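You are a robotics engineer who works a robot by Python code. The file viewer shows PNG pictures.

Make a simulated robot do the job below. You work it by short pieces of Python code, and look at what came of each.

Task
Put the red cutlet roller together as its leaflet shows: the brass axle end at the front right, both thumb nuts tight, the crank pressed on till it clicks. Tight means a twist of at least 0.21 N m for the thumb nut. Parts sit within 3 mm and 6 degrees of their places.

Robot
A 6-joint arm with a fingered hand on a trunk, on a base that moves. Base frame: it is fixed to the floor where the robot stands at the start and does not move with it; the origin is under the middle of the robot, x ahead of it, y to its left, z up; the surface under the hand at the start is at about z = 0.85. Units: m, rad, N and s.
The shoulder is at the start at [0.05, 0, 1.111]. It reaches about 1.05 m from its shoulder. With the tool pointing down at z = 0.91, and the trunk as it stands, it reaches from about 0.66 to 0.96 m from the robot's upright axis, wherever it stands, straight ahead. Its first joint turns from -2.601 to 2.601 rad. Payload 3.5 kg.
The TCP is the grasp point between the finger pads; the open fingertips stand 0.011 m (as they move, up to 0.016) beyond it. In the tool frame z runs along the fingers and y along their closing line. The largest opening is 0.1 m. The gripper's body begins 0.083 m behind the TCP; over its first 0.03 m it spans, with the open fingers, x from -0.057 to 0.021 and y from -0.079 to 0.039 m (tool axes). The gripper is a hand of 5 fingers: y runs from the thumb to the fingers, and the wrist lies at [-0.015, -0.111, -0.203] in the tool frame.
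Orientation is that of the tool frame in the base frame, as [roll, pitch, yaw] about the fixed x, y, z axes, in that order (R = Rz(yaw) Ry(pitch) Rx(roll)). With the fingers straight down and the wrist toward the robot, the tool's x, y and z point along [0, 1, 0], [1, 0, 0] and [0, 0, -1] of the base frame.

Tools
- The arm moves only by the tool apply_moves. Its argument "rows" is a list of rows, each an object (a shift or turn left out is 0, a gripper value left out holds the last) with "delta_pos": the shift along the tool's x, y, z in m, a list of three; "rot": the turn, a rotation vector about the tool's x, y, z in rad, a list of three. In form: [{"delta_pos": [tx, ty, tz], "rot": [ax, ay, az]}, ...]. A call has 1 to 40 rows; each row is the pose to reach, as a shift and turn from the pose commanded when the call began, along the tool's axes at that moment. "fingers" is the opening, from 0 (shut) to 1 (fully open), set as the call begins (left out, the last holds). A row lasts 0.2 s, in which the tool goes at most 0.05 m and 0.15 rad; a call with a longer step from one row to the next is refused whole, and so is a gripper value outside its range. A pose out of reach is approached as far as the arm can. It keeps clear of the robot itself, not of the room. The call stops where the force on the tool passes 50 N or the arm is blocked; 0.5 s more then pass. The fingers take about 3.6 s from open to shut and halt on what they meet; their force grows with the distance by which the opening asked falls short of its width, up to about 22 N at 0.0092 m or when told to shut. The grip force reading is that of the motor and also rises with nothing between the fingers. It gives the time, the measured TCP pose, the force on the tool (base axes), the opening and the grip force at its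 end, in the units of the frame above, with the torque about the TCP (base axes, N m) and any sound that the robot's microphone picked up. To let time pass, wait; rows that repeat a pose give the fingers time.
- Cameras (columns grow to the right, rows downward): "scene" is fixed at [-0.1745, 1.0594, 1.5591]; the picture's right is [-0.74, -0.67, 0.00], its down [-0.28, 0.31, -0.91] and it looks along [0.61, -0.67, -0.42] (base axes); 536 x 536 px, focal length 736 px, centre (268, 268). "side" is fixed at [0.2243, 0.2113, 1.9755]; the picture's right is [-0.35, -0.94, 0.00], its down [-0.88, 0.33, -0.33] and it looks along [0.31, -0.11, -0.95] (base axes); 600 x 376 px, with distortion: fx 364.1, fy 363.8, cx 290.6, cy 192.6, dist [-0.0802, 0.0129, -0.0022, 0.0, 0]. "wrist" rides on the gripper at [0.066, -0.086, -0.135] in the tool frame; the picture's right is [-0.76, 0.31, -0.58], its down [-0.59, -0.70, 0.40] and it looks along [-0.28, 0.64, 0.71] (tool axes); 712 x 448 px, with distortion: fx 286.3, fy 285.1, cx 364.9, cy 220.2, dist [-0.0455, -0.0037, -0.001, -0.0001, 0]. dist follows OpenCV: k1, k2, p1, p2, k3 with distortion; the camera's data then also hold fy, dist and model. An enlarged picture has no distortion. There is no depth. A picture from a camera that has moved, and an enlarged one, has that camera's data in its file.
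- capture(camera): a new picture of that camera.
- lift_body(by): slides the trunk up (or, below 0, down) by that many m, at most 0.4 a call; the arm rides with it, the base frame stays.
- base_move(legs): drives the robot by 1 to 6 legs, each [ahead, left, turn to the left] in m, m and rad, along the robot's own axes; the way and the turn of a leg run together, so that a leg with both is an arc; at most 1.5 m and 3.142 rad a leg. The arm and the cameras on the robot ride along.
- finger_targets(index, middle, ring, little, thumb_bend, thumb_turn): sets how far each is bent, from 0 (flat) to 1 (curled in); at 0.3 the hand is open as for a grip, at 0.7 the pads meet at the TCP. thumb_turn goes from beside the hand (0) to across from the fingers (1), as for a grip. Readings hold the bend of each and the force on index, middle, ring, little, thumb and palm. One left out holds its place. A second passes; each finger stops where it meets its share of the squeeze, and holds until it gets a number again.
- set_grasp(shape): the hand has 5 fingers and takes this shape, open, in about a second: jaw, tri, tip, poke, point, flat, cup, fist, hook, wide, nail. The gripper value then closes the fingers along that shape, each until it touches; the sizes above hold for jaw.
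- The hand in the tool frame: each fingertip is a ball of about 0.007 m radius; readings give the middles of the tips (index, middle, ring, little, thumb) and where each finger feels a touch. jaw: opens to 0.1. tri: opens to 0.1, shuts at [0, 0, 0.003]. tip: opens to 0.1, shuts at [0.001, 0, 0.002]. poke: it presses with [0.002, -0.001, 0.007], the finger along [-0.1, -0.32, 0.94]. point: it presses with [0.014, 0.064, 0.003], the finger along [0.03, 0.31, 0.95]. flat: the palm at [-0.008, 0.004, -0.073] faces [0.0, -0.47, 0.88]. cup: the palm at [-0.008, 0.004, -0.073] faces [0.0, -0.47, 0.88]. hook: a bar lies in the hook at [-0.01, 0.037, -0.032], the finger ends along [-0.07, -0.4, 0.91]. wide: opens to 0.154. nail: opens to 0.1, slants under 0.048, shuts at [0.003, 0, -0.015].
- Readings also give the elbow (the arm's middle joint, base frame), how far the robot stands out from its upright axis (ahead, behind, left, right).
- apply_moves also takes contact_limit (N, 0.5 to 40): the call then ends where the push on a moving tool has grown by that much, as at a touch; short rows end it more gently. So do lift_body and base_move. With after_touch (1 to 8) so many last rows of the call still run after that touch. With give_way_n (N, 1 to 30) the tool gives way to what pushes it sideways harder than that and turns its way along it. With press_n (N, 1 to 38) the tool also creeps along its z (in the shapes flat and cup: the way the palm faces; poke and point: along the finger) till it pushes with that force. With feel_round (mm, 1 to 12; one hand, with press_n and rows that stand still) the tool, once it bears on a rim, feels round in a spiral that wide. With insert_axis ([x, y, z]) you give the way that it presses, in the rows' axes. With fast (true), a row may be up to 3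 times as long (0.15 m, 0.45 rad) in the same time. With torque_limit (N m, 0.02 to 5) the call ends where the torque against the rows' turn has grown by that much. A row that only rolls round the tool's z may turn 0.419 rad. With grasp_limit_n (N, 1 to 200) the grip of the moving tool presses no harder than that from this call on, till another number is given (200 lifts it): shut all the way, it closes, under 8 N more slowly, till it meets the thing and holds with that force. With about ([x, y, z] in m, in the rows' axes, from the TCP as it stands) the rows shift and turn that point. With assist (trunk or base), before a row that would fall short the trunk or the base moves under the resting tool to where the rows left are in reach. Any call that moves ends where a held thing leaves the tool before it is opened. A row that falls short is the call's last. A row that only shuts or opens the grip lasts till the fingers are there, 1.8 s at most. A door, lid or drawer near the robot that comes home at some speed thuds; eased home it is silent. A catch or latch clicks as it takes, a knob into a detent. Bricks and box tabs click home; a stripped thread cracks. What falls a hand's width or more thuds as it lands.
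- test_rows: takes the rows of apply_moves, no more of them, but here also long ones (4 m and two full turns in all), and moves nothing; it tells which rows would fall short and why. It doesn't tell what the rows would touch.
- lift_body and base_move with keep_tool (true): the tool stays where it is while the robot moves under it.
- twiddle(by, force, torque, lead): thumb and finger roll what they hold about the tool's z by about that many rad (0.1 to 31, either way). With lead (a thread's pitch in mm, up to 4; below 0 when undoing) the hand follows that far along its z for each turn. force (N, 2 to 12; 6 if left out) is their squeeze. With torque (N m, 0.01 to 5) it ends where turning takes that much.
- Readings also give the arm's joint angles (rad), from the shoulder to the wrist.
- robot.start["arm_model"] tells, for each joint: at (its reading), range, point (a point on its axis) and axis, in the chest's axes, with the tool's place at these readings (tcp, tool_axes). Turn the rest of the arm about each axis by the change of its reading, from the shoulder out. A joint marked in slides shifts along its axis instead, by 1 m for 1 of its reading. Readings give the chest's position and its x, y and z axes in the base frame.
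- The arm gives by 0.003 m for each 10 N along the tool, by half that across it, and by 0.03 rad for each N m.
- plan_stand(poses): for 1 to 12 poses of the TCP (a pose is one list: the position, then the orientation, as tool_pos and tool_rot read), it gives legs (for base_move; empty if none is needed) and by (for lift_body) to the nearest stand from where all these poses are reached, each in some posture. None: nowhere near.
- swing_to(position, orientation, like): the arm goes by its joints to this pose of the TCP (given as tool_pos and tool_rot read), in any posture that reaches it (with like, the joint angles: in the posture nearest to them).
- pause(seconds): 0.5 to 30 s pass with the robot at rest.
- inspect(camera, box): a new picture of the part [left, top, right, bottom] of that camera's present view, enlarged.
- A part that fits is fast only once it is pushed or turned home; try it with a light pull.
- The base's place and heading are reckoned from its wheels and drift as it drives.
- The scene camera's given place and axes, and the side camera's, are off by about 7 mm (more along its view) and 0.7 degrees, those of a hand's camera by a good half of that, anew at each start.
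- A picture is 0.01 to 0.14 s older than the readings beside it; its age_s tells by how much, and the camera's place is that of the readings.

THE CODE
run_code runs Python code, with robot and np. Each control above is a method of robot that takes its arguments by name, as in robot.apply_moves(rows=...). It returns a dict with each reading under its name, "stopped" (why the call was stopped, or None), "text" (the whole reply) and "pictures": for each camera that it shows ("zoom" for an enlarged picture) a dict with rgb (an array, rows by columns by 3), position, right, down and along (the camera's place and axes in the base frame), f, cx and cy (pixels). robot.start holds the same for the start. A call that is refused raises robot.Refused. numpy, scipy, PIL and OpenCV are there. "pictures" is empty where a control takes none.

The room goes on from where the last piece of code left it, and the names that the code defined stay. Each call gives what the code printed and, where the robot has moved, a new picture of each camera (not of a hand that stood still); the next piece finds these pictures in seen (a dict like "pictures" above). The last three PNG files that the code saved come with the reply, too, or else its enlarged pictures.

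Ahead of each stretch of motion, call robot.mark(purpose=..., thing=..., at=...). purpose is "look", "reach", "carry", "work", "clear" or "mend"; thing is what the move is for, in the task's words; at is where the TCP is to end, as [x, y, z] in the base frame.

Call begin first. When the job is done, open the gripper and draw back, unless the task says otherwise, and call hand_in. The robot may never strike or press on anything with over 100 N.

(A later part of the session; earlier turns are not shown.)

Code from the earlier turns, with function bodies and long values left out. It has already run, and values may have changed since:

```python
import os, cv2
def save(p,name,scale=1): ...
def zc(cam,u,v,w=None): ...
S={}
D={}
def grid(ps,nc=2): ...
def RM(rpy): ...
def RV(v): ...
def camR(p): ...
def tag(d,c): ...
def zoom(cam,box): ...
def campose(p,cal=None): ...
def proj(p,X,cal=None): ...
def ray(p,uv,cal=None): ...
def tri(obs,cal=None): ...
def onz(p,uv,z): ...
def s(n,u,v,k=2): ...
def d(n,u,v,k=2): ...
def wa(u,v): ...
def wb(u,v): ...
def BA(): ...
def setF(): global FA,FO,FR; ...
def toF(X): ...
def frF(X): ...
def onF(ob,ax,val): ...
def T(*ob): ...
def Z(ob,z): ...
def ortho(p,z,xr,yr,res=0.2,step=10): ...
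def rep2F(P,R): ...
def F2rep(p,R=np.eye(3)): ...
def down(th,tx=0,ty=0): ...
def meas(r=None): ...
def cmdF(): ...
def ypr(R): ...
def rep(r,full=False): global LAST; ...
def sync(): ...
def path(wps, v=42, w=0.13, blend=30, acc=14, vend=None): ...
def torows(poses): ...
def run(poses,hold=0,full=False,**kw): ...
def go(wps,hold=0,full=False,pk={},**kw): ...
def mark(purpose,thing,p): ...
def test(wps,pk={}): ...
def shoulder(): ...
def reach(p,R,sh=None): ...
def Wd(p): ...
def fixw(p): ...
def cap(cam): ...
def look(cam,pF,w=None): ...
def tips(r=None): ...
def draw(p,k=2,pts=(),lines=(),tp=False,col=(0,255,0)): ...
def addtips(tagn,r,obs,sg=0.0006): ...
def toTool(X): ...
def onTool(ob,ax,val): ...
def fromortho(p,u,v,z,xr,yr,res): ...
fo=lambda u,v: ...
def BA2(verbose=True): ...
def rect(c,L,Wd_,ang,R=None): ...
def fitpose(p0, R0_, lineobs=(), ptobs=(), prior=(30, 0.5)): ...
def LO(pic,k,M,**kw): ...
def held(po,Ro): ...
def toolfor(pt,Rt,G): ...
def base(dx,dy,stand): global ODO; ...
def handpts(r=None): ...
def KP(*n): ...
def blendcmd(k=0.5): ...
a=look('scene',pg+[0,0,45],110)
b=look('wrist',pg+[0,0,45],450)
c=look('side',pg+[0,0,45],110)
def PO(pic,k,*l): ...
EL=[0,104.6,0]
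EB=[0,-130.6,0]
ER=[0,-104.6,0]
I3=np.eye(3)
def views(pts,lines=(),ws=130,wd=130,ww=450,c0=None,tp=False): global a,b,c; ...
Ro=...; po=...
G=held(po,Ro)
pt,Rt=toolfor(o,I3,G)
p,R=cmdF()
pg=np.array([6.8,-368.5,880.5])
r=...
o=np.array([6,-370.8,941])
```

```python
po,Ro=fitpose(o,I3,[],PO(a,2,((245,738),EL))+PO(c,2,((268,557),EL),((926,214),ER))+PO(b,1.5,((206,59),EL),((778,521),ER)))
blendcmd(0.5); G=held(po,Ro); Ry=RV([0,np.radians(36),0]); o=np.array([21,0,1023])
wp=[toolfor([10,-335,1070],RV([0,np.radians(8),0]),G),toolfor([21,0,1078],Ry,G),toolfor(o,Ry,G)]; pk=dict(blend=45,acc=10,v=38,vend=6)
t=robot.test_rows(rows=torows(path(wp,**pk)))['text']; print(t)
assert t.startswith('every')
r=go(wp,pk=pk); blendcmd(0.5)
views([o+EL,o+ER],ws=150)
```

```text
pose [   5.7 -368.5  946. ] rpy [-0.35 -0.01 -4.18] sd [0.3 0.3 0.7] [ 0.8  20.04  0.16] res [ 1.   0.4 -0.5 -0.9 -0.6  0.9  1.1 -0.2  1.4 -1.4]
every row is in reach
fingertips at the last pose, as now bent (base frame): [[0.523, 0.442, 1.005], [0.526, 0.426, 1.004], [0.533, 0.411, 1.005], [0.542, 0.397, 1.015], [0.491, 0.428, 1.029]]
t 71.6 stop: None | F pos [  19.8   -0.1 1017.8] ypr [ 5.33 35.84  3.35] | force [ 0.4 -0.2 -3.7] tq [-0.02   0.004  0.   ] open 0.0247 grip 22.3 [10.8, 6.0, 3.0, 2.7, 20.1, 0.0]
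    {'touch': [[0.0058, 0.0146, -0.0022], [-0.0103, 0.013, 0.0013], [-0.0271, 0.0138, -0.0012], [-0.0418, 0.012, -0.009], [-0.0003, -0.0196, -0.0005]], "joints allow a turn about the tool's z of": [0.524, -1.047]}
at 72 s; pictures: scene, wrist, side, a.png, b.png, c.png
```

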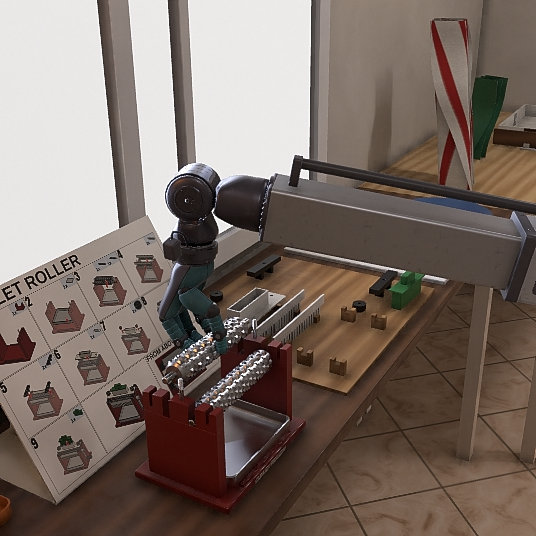

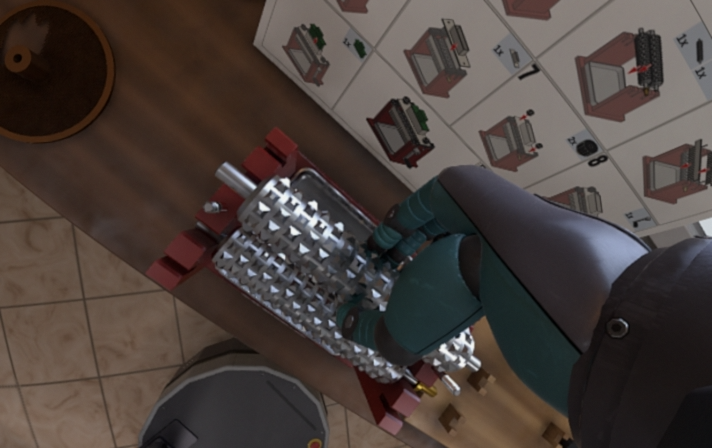

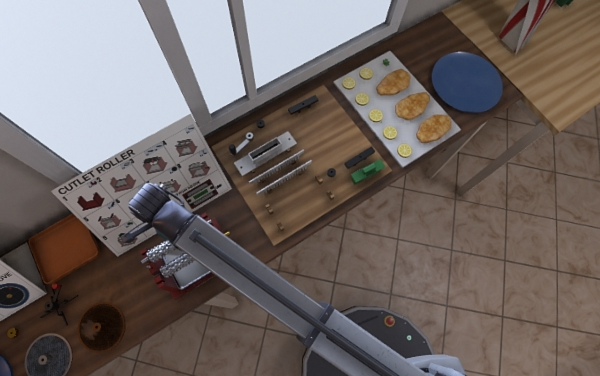

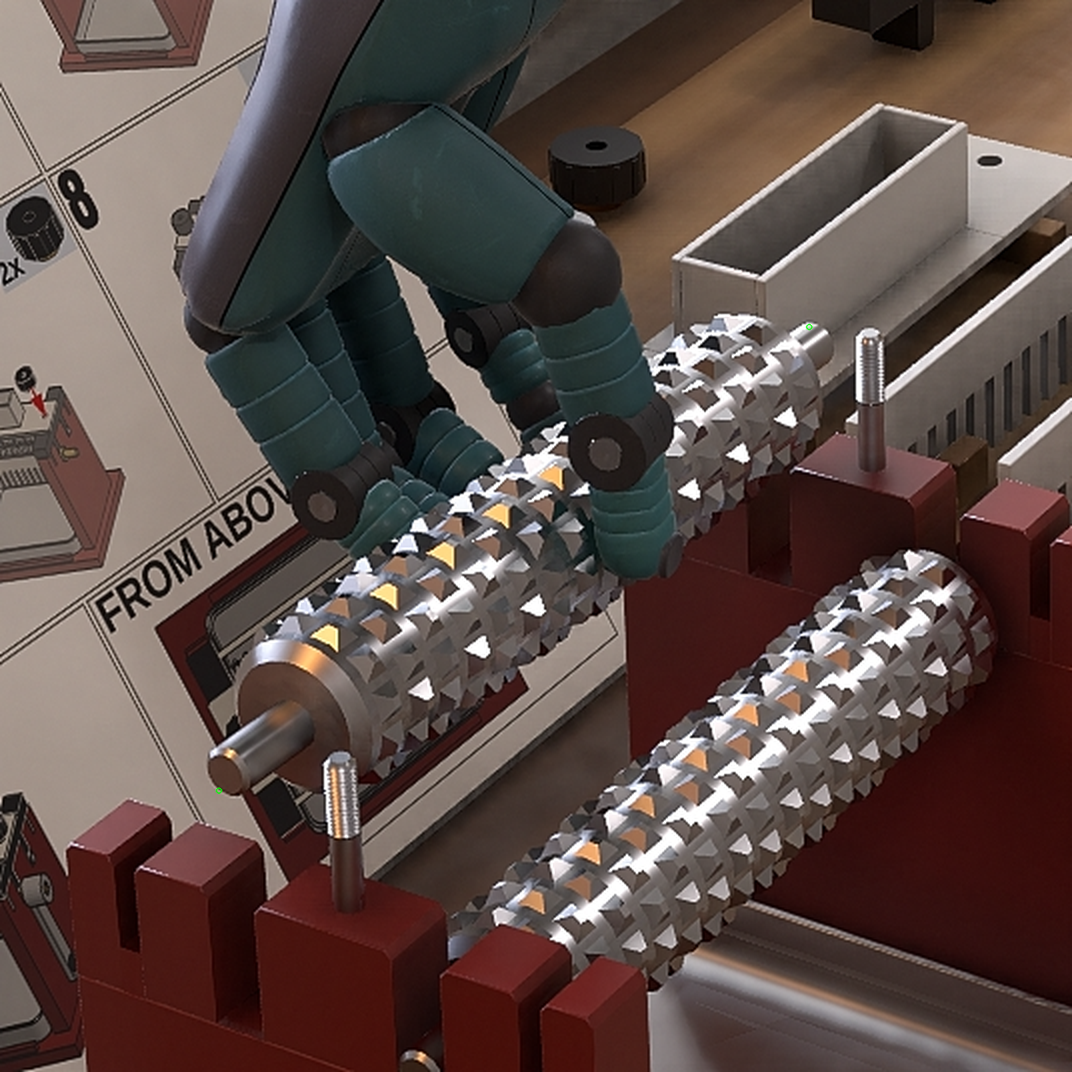

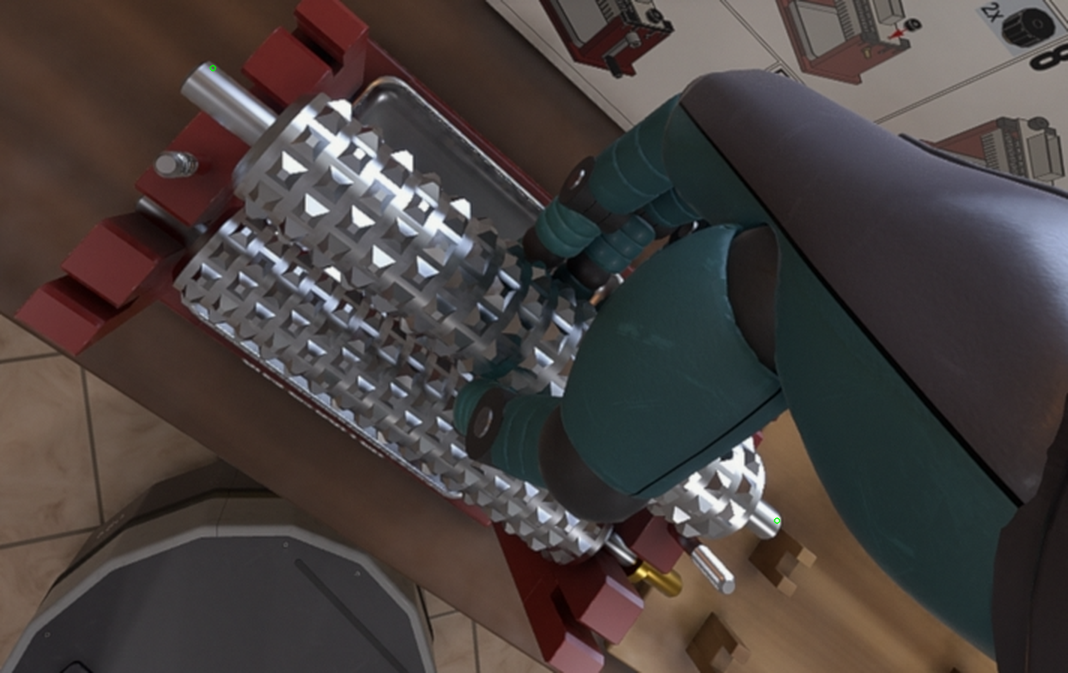

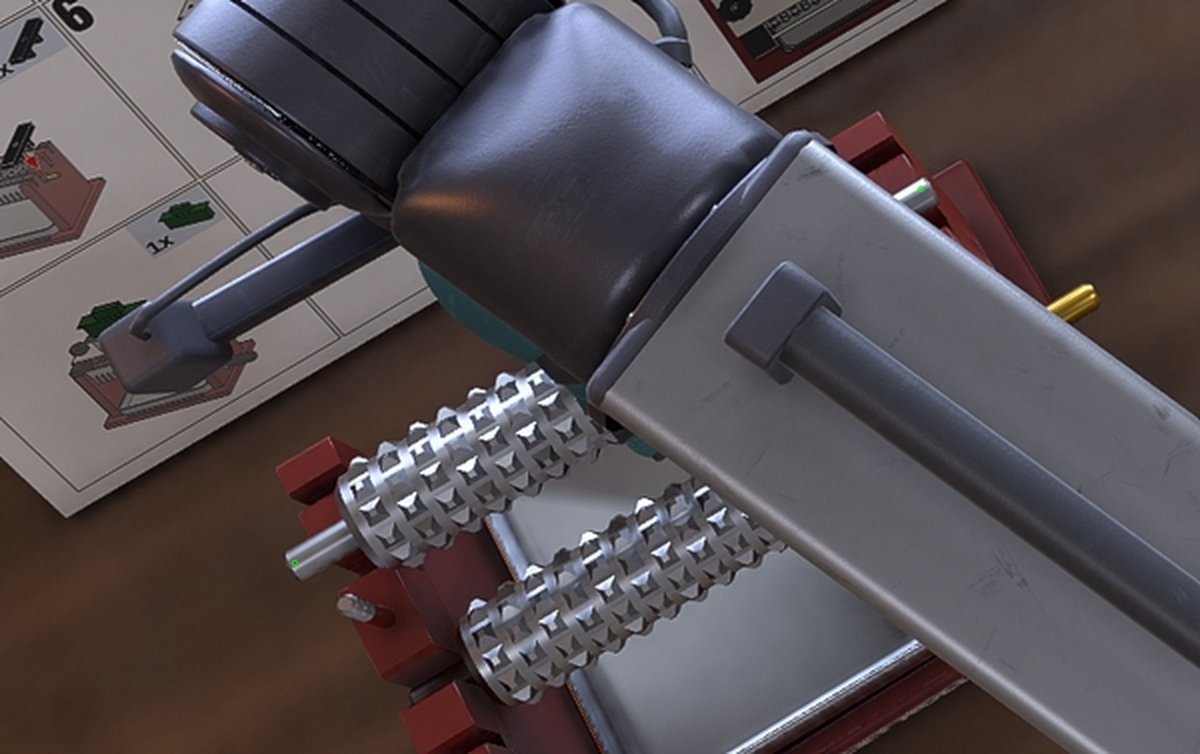

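```python
po,Ro=fitpose(o,Ry,[],PO(a,2,((226,772),EL),((815,337),ER))+PO(c,2,((293,567),EL),((930,192),ER))+PO(b,1.5,((196,76),EL),((772,528),ER)))
G=held(po,Ro); o=np.array([21,0,1006])
r=go([toolfor(o+[0,0,12],Ry,G),toolfor(o,Ry,G)],pk=dict(acc=5,v=10,w=.03,blend=4,vend=5))
o=np.array([21,0,973.8]); pt,Rt=toolfor(o,Ry,G)
r=go([(pt+[0,0,-2],Rt)],pk=dict(acc=5,v=5),contact_limit=4.5); print('seat at',pt)
views([o+EL,o+ER],ws=140)
```

```text
pose [  19.3   -0.5 1024.1] rpy [ 2.24 35.98  1.48] sd [0.2 0.2 0.3] [ 0.13 20.05  0.33] res [ 0.9 -0.1  0.5 -0.1  0.3 -0.8 -2.1  0.9  1.5 -0.4 -0.2 -1.1]
t 72.7 stop: None | F pos [ 21.5  -0.2 999.8] ypr [ 4.09 35.89  1.3 ] | force [ 0.1  1.2 -3.5] tq [0.014 0.017 0.   ] open 0.0247 grip 21.5 [10.9, 5.9, 3.0, 2.8, 20.1, 0.0]
    {'touch': [[0.0065, 0.0149, -0.0026], [-0.0107, 0.0129, 0.002], [-0.027, 0.0131, -0.0011], [-0.0422, 0.0125, -0.0089], [-0.0003, -0.0206, 0.0004]], "joints allow a turn about the tool's z of": [0.524, -1.047]}
t 74.4 stop: stopped in row 6: the force on the tool changed by as much as was asked; the commanded pose now lies on the row's line, as far along as the tool got | F pos [ 20.3   0.6 979.7] ypr [ 3.98 35.89  1.3 ] | force [-1.1 -0.8 -2.1] tq [-0.005  0.073 -0.04 ] open 0.0237 grip 22.0 [10.7, 5.5, 2.5, 2.3, 25.5, 0.0]
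    {'touch': [[0.0063, 0.015, -0.002], [-0.0109, 0.0123, 0.0024], [-0.0281, 0.0131, -0.0009], [-0.0413, 0.0121, -0.0093], [0.0015, -0.0213, 0.0021]], "joints allow a turn about the tool's z of": [0.524, -1.047], 'stopped in row 6': "the force on the tool changed by as much as was asked; the commanded pose now lies on the row's line, as far along as the tool got"}
seat at [ 21.003    0.3592 967.1129]
at 74 s; pictures: scene, wrist, side, a.png, b.png, c.png
```

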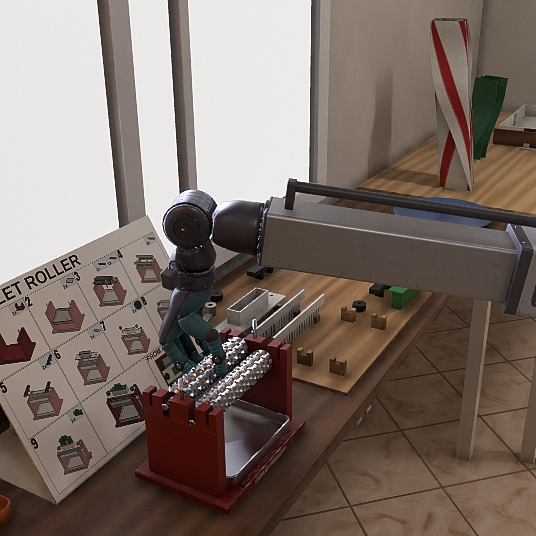

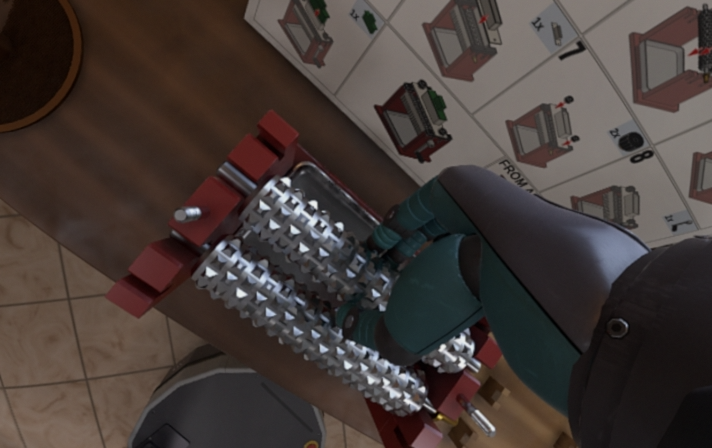

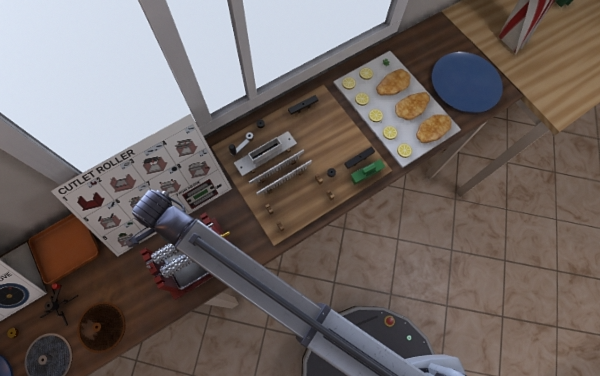

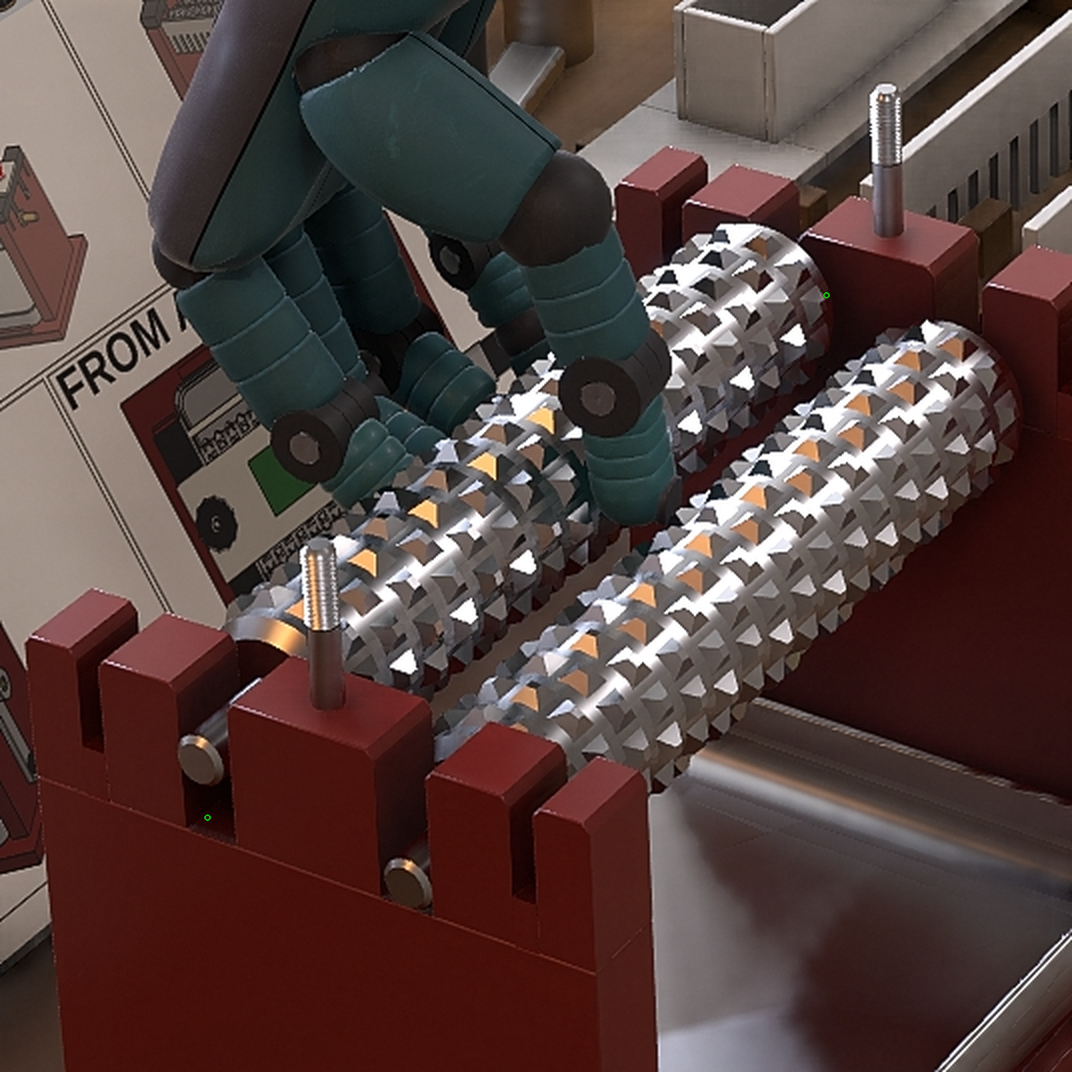

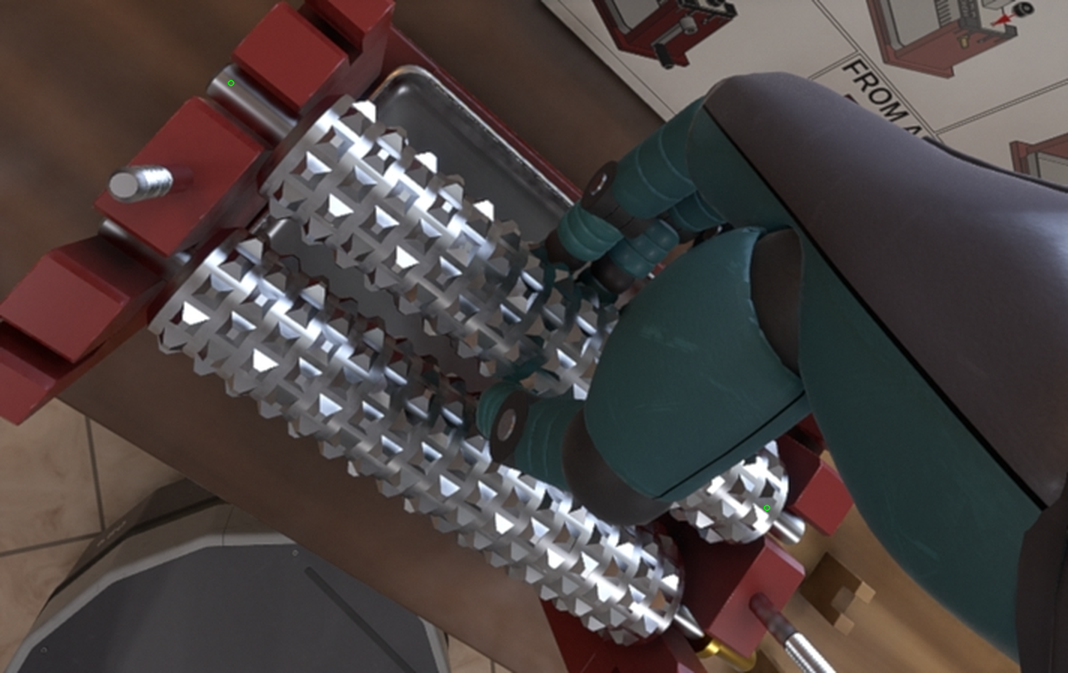

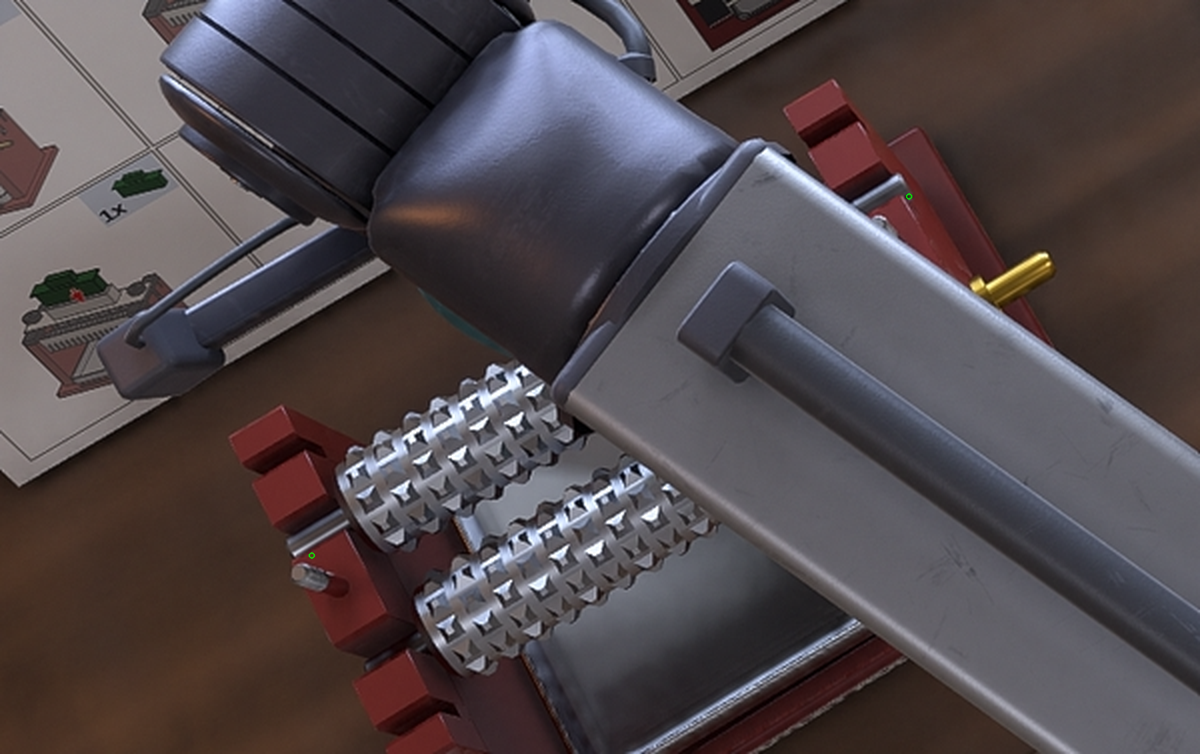

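```python
p,R=cmdF(); mark('clear','plain roller',p+[0,0,90])
r=rep(robot.finger_targets(index=0.41,middle=0.42,ring=0.42,little=0.42)); print(tips())
assert max(r['finger forces'][:4])<2
r=go([(p+[-1,0,45],None)],pk=dict(acc=8,vend=14))
a=look('scene',[0,0,985],140); save(draw(a,2,[o+EL]),'a.png')
D['c2']=look('side',[88,-371,890],110); save(ortho(D['c2'],898,(40,130),(-490,-255),0.2),'b.png')
S['c2']=look('scene',[88,-371,880],100)
def orthoX(p,x,yr,zr,res=0.2,step=10):
    zs=np.arange(zr[1],zr[0],-res); ys=np.arange(yr[1],yr[0],-res); Y,Zz=np.meshgrid(ys,zs)
    uv=(proj(p,Wd(np.stack([np.full_like(Y,x),Y,Zz],-1)))-0.5).astype(np.float32); im=cv2.remap(p['rgb'],uv[...,0],uv[...,1],cv2.INTER_CUBIC); ov=im.copy()
    for z in range(int(np.ceil(zr[0]/step))*step,int(zr[1]),step):
        r_=int(round((zr[1]-z)/res)); cv2.line(ov,(0,r_),(im.shape[1],r_),(0,255,0),1); cv2.putText(im,str(z),(0,r_+4),0,.4,(255,255,0),1)
    for y in range(int(np.ceil(yr[0]/step))*step,int(yr[1]),step):
        c_=int(round((yr[1]-y)/res)); cv2.line(ov,(c_,0),(c_,im.shape[0]),(0,255,0),1); cv2.putText(im,str(y),(c_-15,10),0,.35,(255,255,0),1)
    return cv2.addWeighted(im,.78,ov,.22,0)
save(orthoX(S['combs'],63.6,(-490,-255),(845,910)),'c.png')
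```

```text
t 75.7 stop: None | F pos [ 20.4   0.  979.7] ypr [ 4.09 35.89  1.3 ] | force [-1.2 -0.4  1.1] tq [0.016 0.027 0.04 ] open 0.0525 grip 0.2 [0.1, 0.0, 0.0, 0.0, 0.5, 0.0]
    {'mean force': [-0.06, -0.09, -0.18], 'touch': [None, None, None, None, [0.0034, -0.0262, 0.0118]]}
[[ 52.4763   8.1298 951.8585]
 [ 53.1678  -8.4609 951.8586]
 [ 56.464  -24.4277 953.2927]
 [ 64.1816 -39.2885 967.923 ]
 [ -0.4282  -1.6672 990.3805]]
t 77.1 stop: None | F pos [  20.7   -0.1 1025. ] ypr [ 4.2  35.83  1.3 ] | force [-0.7 -0.1  0.3] tq [ 0.02  -0.004  0.   ] open 0.0531 grip 0.1 [0.0, 0.1, 0.0, 0.0, 0.0, 0.0]
    {"joints allow a turn about the tool's z of": [0.349, -1.047]}
at 77 s; pictures: scene, wrist, side, a.png, b.png, c.png
```

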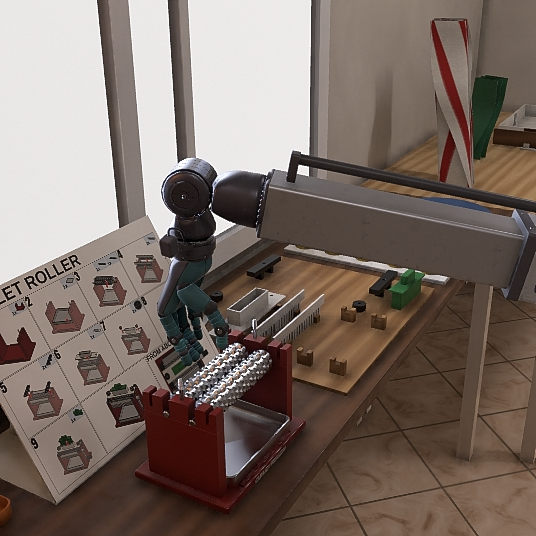

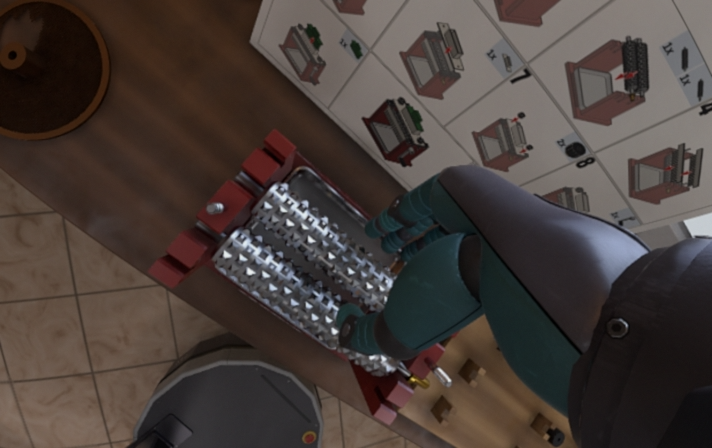

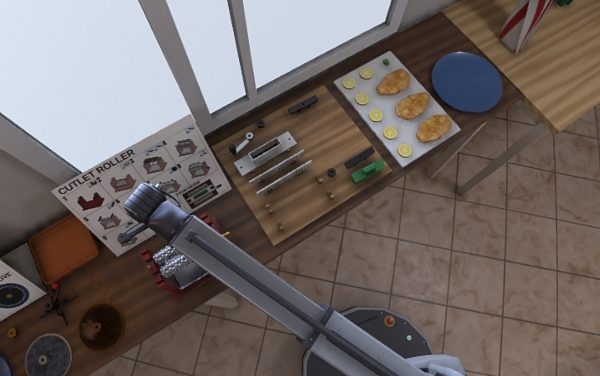

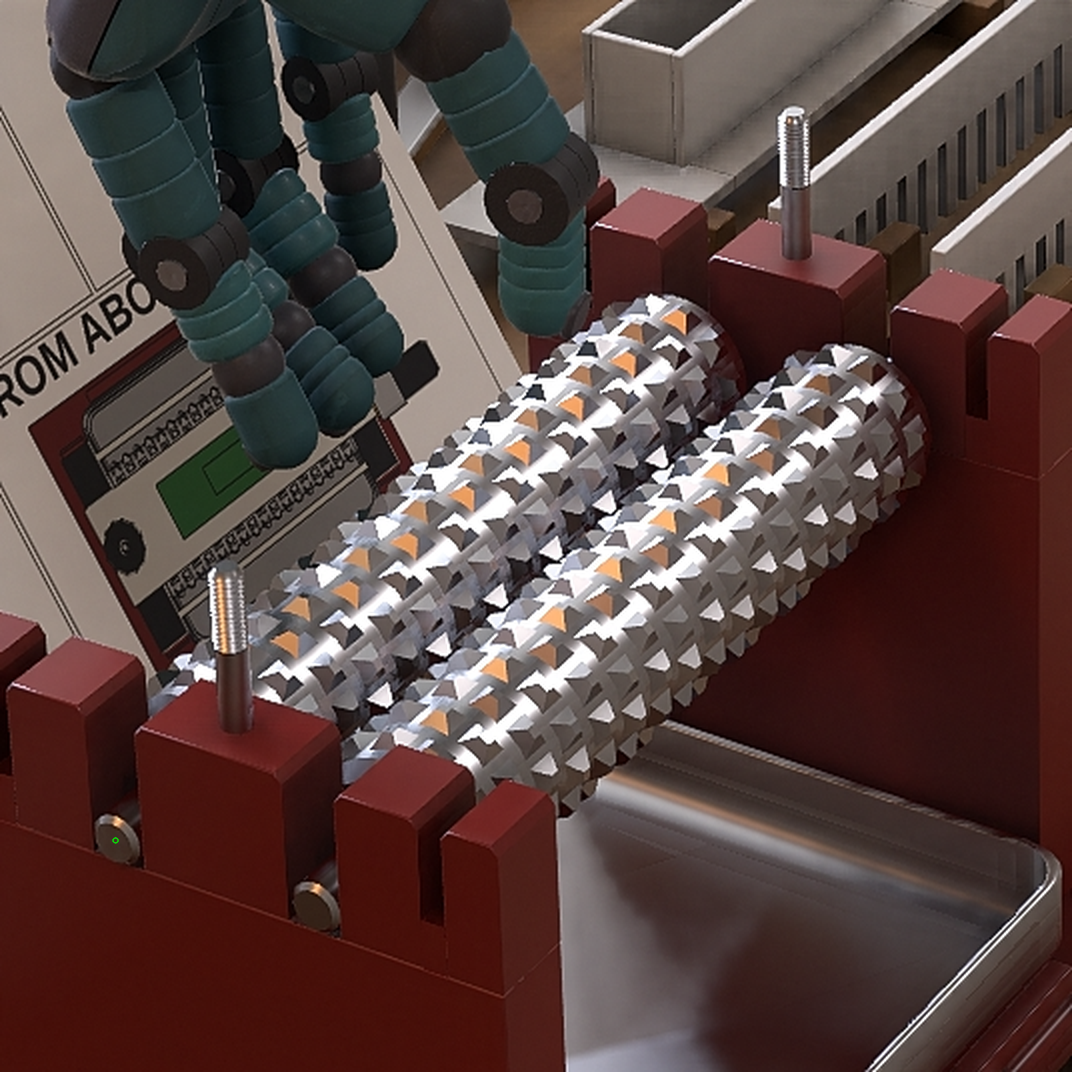

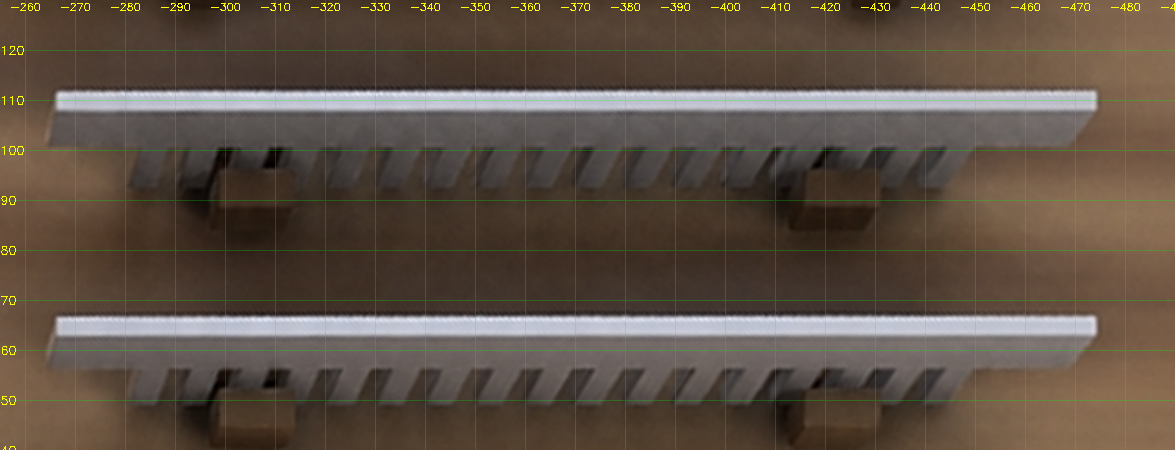

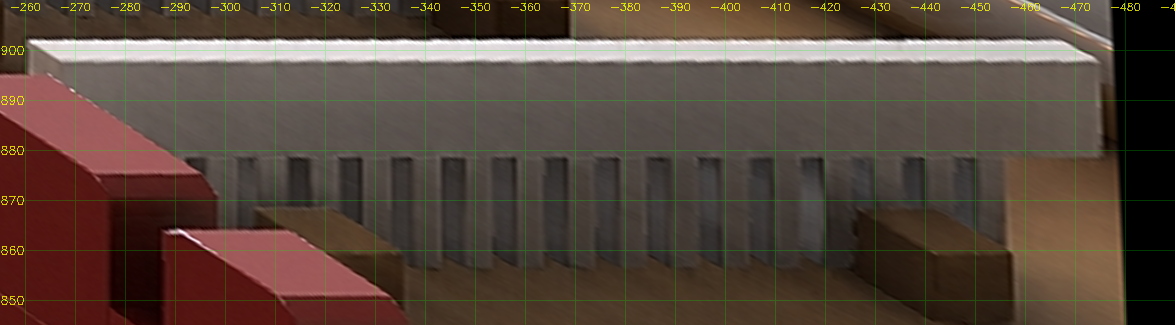

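```python
blendcmd(0.5); p,R=cmdF()
pg=np.array([66,-368,893.5]); mark('reach','front comb',pg)
r=go([(p+[4,0,55],down(2,25)),([45,-200,1070],down(0,10)),(pg+[0,0,90],down(0)),(pg,None)],fingers=19/154,pk=dict(blend=50,vend=7)); blendcmd(0.5); print(r['fingertips'])
assert not r['stopped'] and max(r['finger forces'])<2
r=run([cmdF()],fingers=0); print(r['fingertips'])
if r['grasp_force']>8:
    mark('carry','front comb',[-45,2,994])
    r=go([(pg+[0,0,60],None)],pk=dict(acc=8,vend=14)); print(r['fingertips'])
CB=np.array([[-1.7,104,0],[-1.7,-104,0],[-1.7,-104,-19.2],[-1.7,-84.3,-19.2],[-1.7,-84.3,-40.5],[-1.7,84.3,-40.5],[-1.7,84.3,-19.2],[-1.7,104,-19.2],[-1.7,104,0]])
o=np.array([65,-370.2,958]); views([o+CB[0],o+CB[1]],[o+CB],ws=110,wd=110)
```

```text
t 80.8 stop: None | F pos [  63.  -368.6  894.1] ypr [-0.25  0.26 -0.11] | force [-0.4 -0.4  0.9] tq [ 0.028  0.035 -0.01 ] open 0.0188 grip 0.0 [0.0, 0.1, 0.0, 0.0, 0.1, 0.0]
    {"joints allow a turn about the tool's z of": [2.269, -2.094]}
[[0.0067, 0.0176, 0.004], [-0.0116, 0.0172, 0.0045], [-0.0271, 0.0168, 0.0007], [-0.0429, 0.0186, -0.0108], [0.0003, -0.0175, 0.0026]]
t 83.5 stop: None | F pos [  64.6 -368.5  893.9] ypr [-0.14  0.26 -0.23] | force [ 1.  -0.7  1.8] tq [-0.038 -0.033  0.07 ] open 0.0003 grip 21.5 [12.7, 6.6, 3.4, 0.0, 21.8, 0.0]
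    {'mean force': [0.31, 0.03, 0.07], 'touch': [[0.0098, 0.0, 0.0024], [-0.0112, -0.0002, 0.0036], [-0.0272, -0.0005, 0.0009], None, [0.0008, -0.0042, 0.0017]], "joints allow a turn about the tool's z of": [2.269, -2.094]}
[[0.0088, 0.0044, 0.0009], [-0.0113, 0.0038, 0.0041], [-0.0266, 0.0044, 0.0001], [-0.043, 0.0013, -0.0137], [0.0011, -0.0094, 0.003]]
t 84.7 stop: None | F pos [  64.6 -366.6  952. ] ypr [-0.25  0.26 -0.11] | force [-0.3  0.3 -0.1] tq [ 0.015 -0.024  0.   ] open 0.0005 grip 22.0 [11.5, 6.5, 0.0, 0.1, 17.7, 0.1]
    {'touch': [[0.003, 0.0024, 0.0019], [-0.0109, -0.0012, 0.0026], None, None, [-0.0012, -0.0028, 0.002]], "joints allow a turn about the tool's z of": [2.094, -1.222]}
[[0.0024, 0.0074, 0.0026], [-0.011, 0.0027, 0.0033], [-0.0271, 0.0004, -0.0008], [-0.043, 0.0013, -0.0137], [0.0005, -0.0065, 0.0026]]
at 85 s; pictures: scene, wrist, side, a.png, b.png, c.png
```

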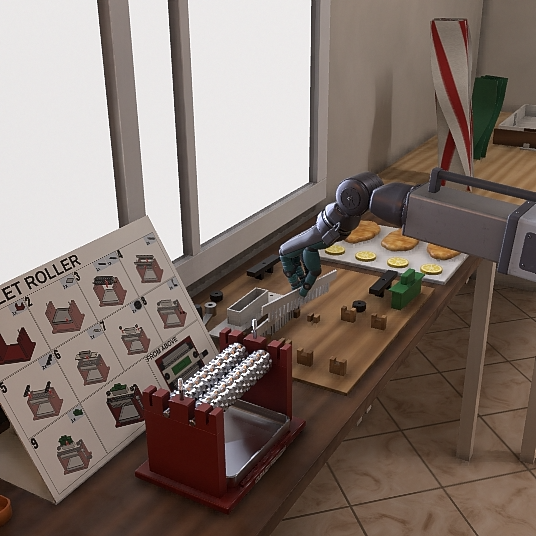

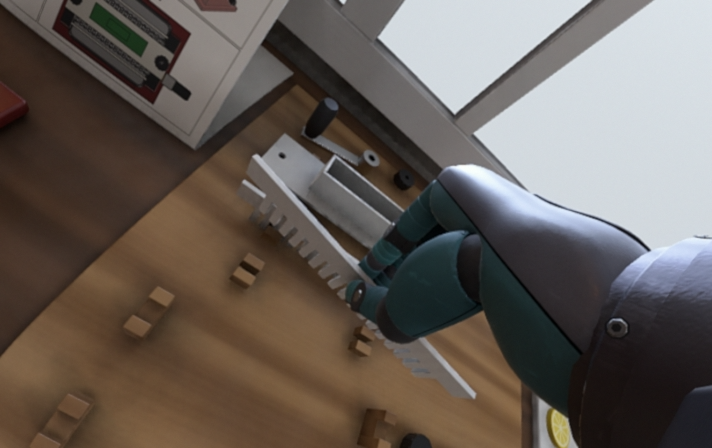

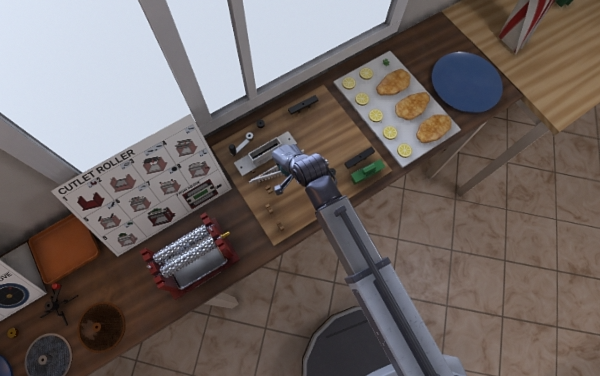

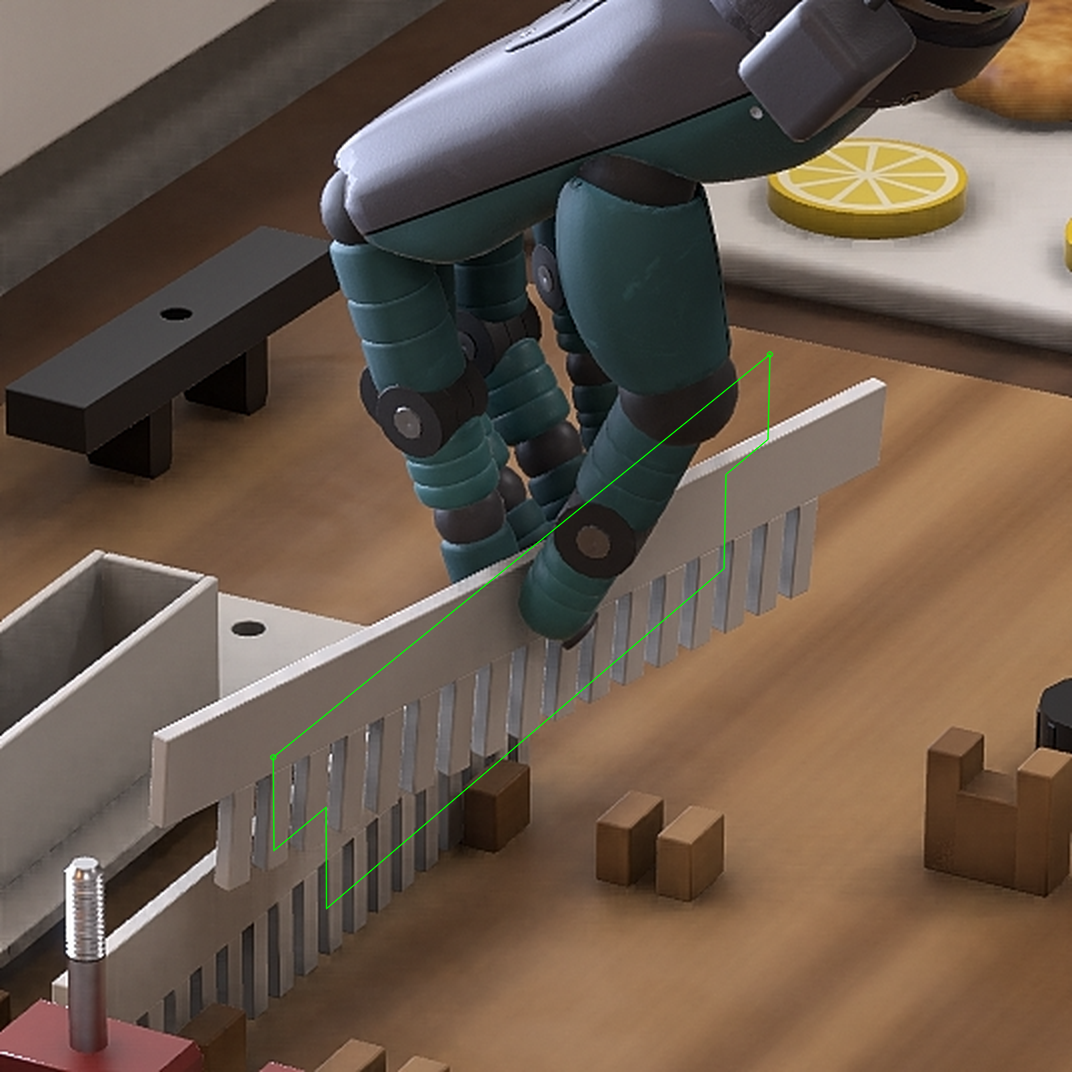

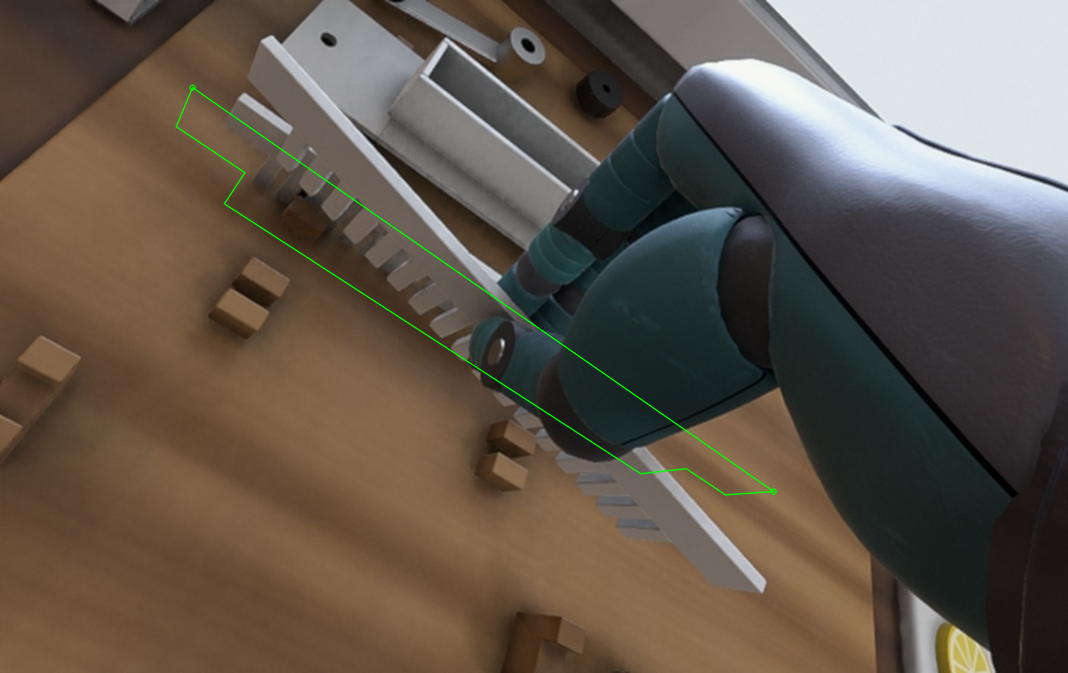

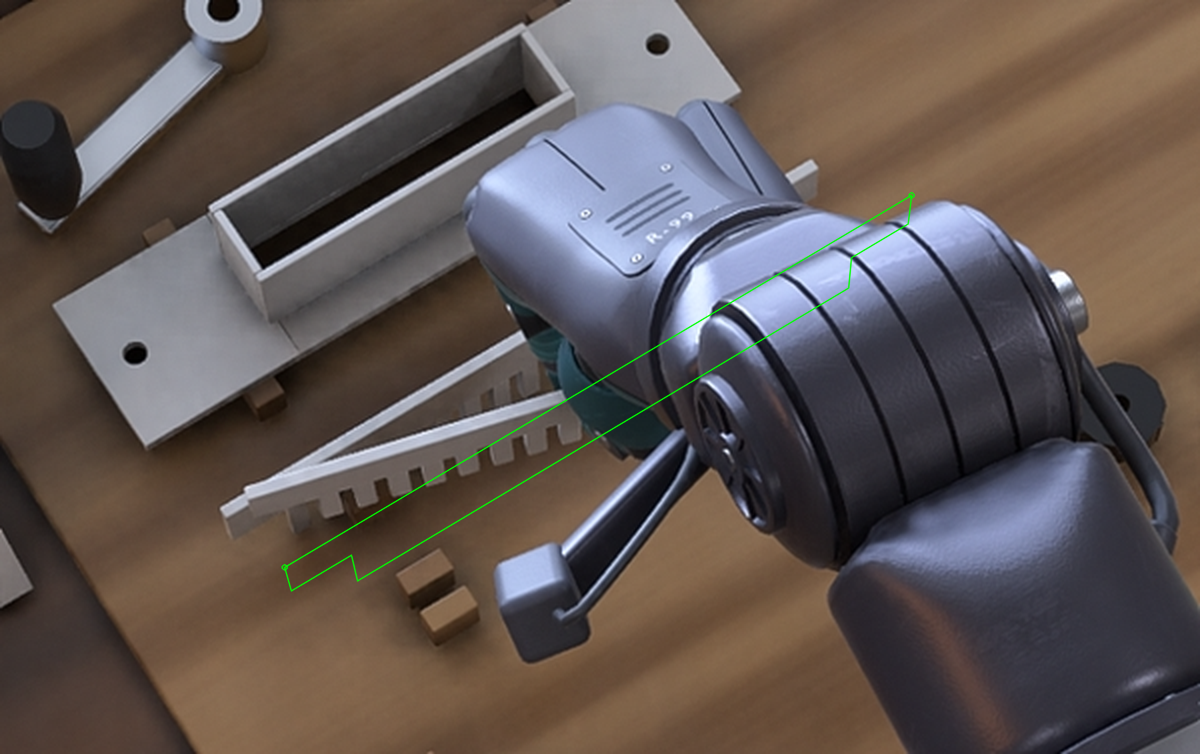

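```python
po,Ro=fitpose(o,I3,[],PO(a,2,((167,740),CB[0]),((886,384),CB[1]),((879,463),CB[2]),((163,828),CB[7]),((229,891),CB[5]),((808,590),CB[4]))+PO(c,2,((247,497),CB[0]))+PO(b,1.5,((261,40),CB[0]),((761,592),CB[1])))
blendcmd(0.5); G=held(po,Ro); o=np.array([-46.1,0,1046]); Rz=RV([0,0,np.radians(-3)])
wp=[toolfor([40,-330,1085],RV([0,0,-.15]),G),toolfor([-46.1,0,1088],Rz,G),toolfor(o,Rz,G)]
r=go(wp,pk=pk); blendcmd(0.5); print(r['fingertips'])
views([o+CB[0],o+CB[1]],[o+CB],ws=150,c0=o-[0,0,25])
```

```text
pose [  63.  -369.6  956.9] rpy [ -1.32  -5.1  -14.54] sd [0.2 0.4 0.2] [0.1  0.44 0.08] res [-1.   0.4  0.2 -0.2 -0.1  1.5 -0.7  0.5  1.1 -1.7  0.2 -0.8  0.7  0.7 -0.8  0.7  0.5 -1.5]
t 89.3 stop: None | F pos [ -43.8    1.9 1041.8] ypr [11.49  4.96  2.53] | force [ 0.1  0.4 -0.5] tq [ 0.037 -0.018  0.01 ] open 0.0 grip 21.8 [13.7, 5.4, 4.1, 0.0, 23.1, 0.0]
    {'touch': [[0.01, 0.0014, 0.0017], [-0.0109, -0.0011, 0.004], [-0.0263, -0.003, -0.0003], None, [0.0002, -0.004, 0.0023]], "joints allow a turn about the tool's z of": [1.571, -1.222]}
[[0.0096, 0.0052, 0.0018], [-0.0116, 0.0043, 0.0044], [-0.0254, 0.0023, -0.0004], [-0.043, 0.0013, -0.0137], [-0.0003, -0.008, 0.0022]]
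at 89 s; pictures: scene, wrist, side, a.png, b.png, c.png
```

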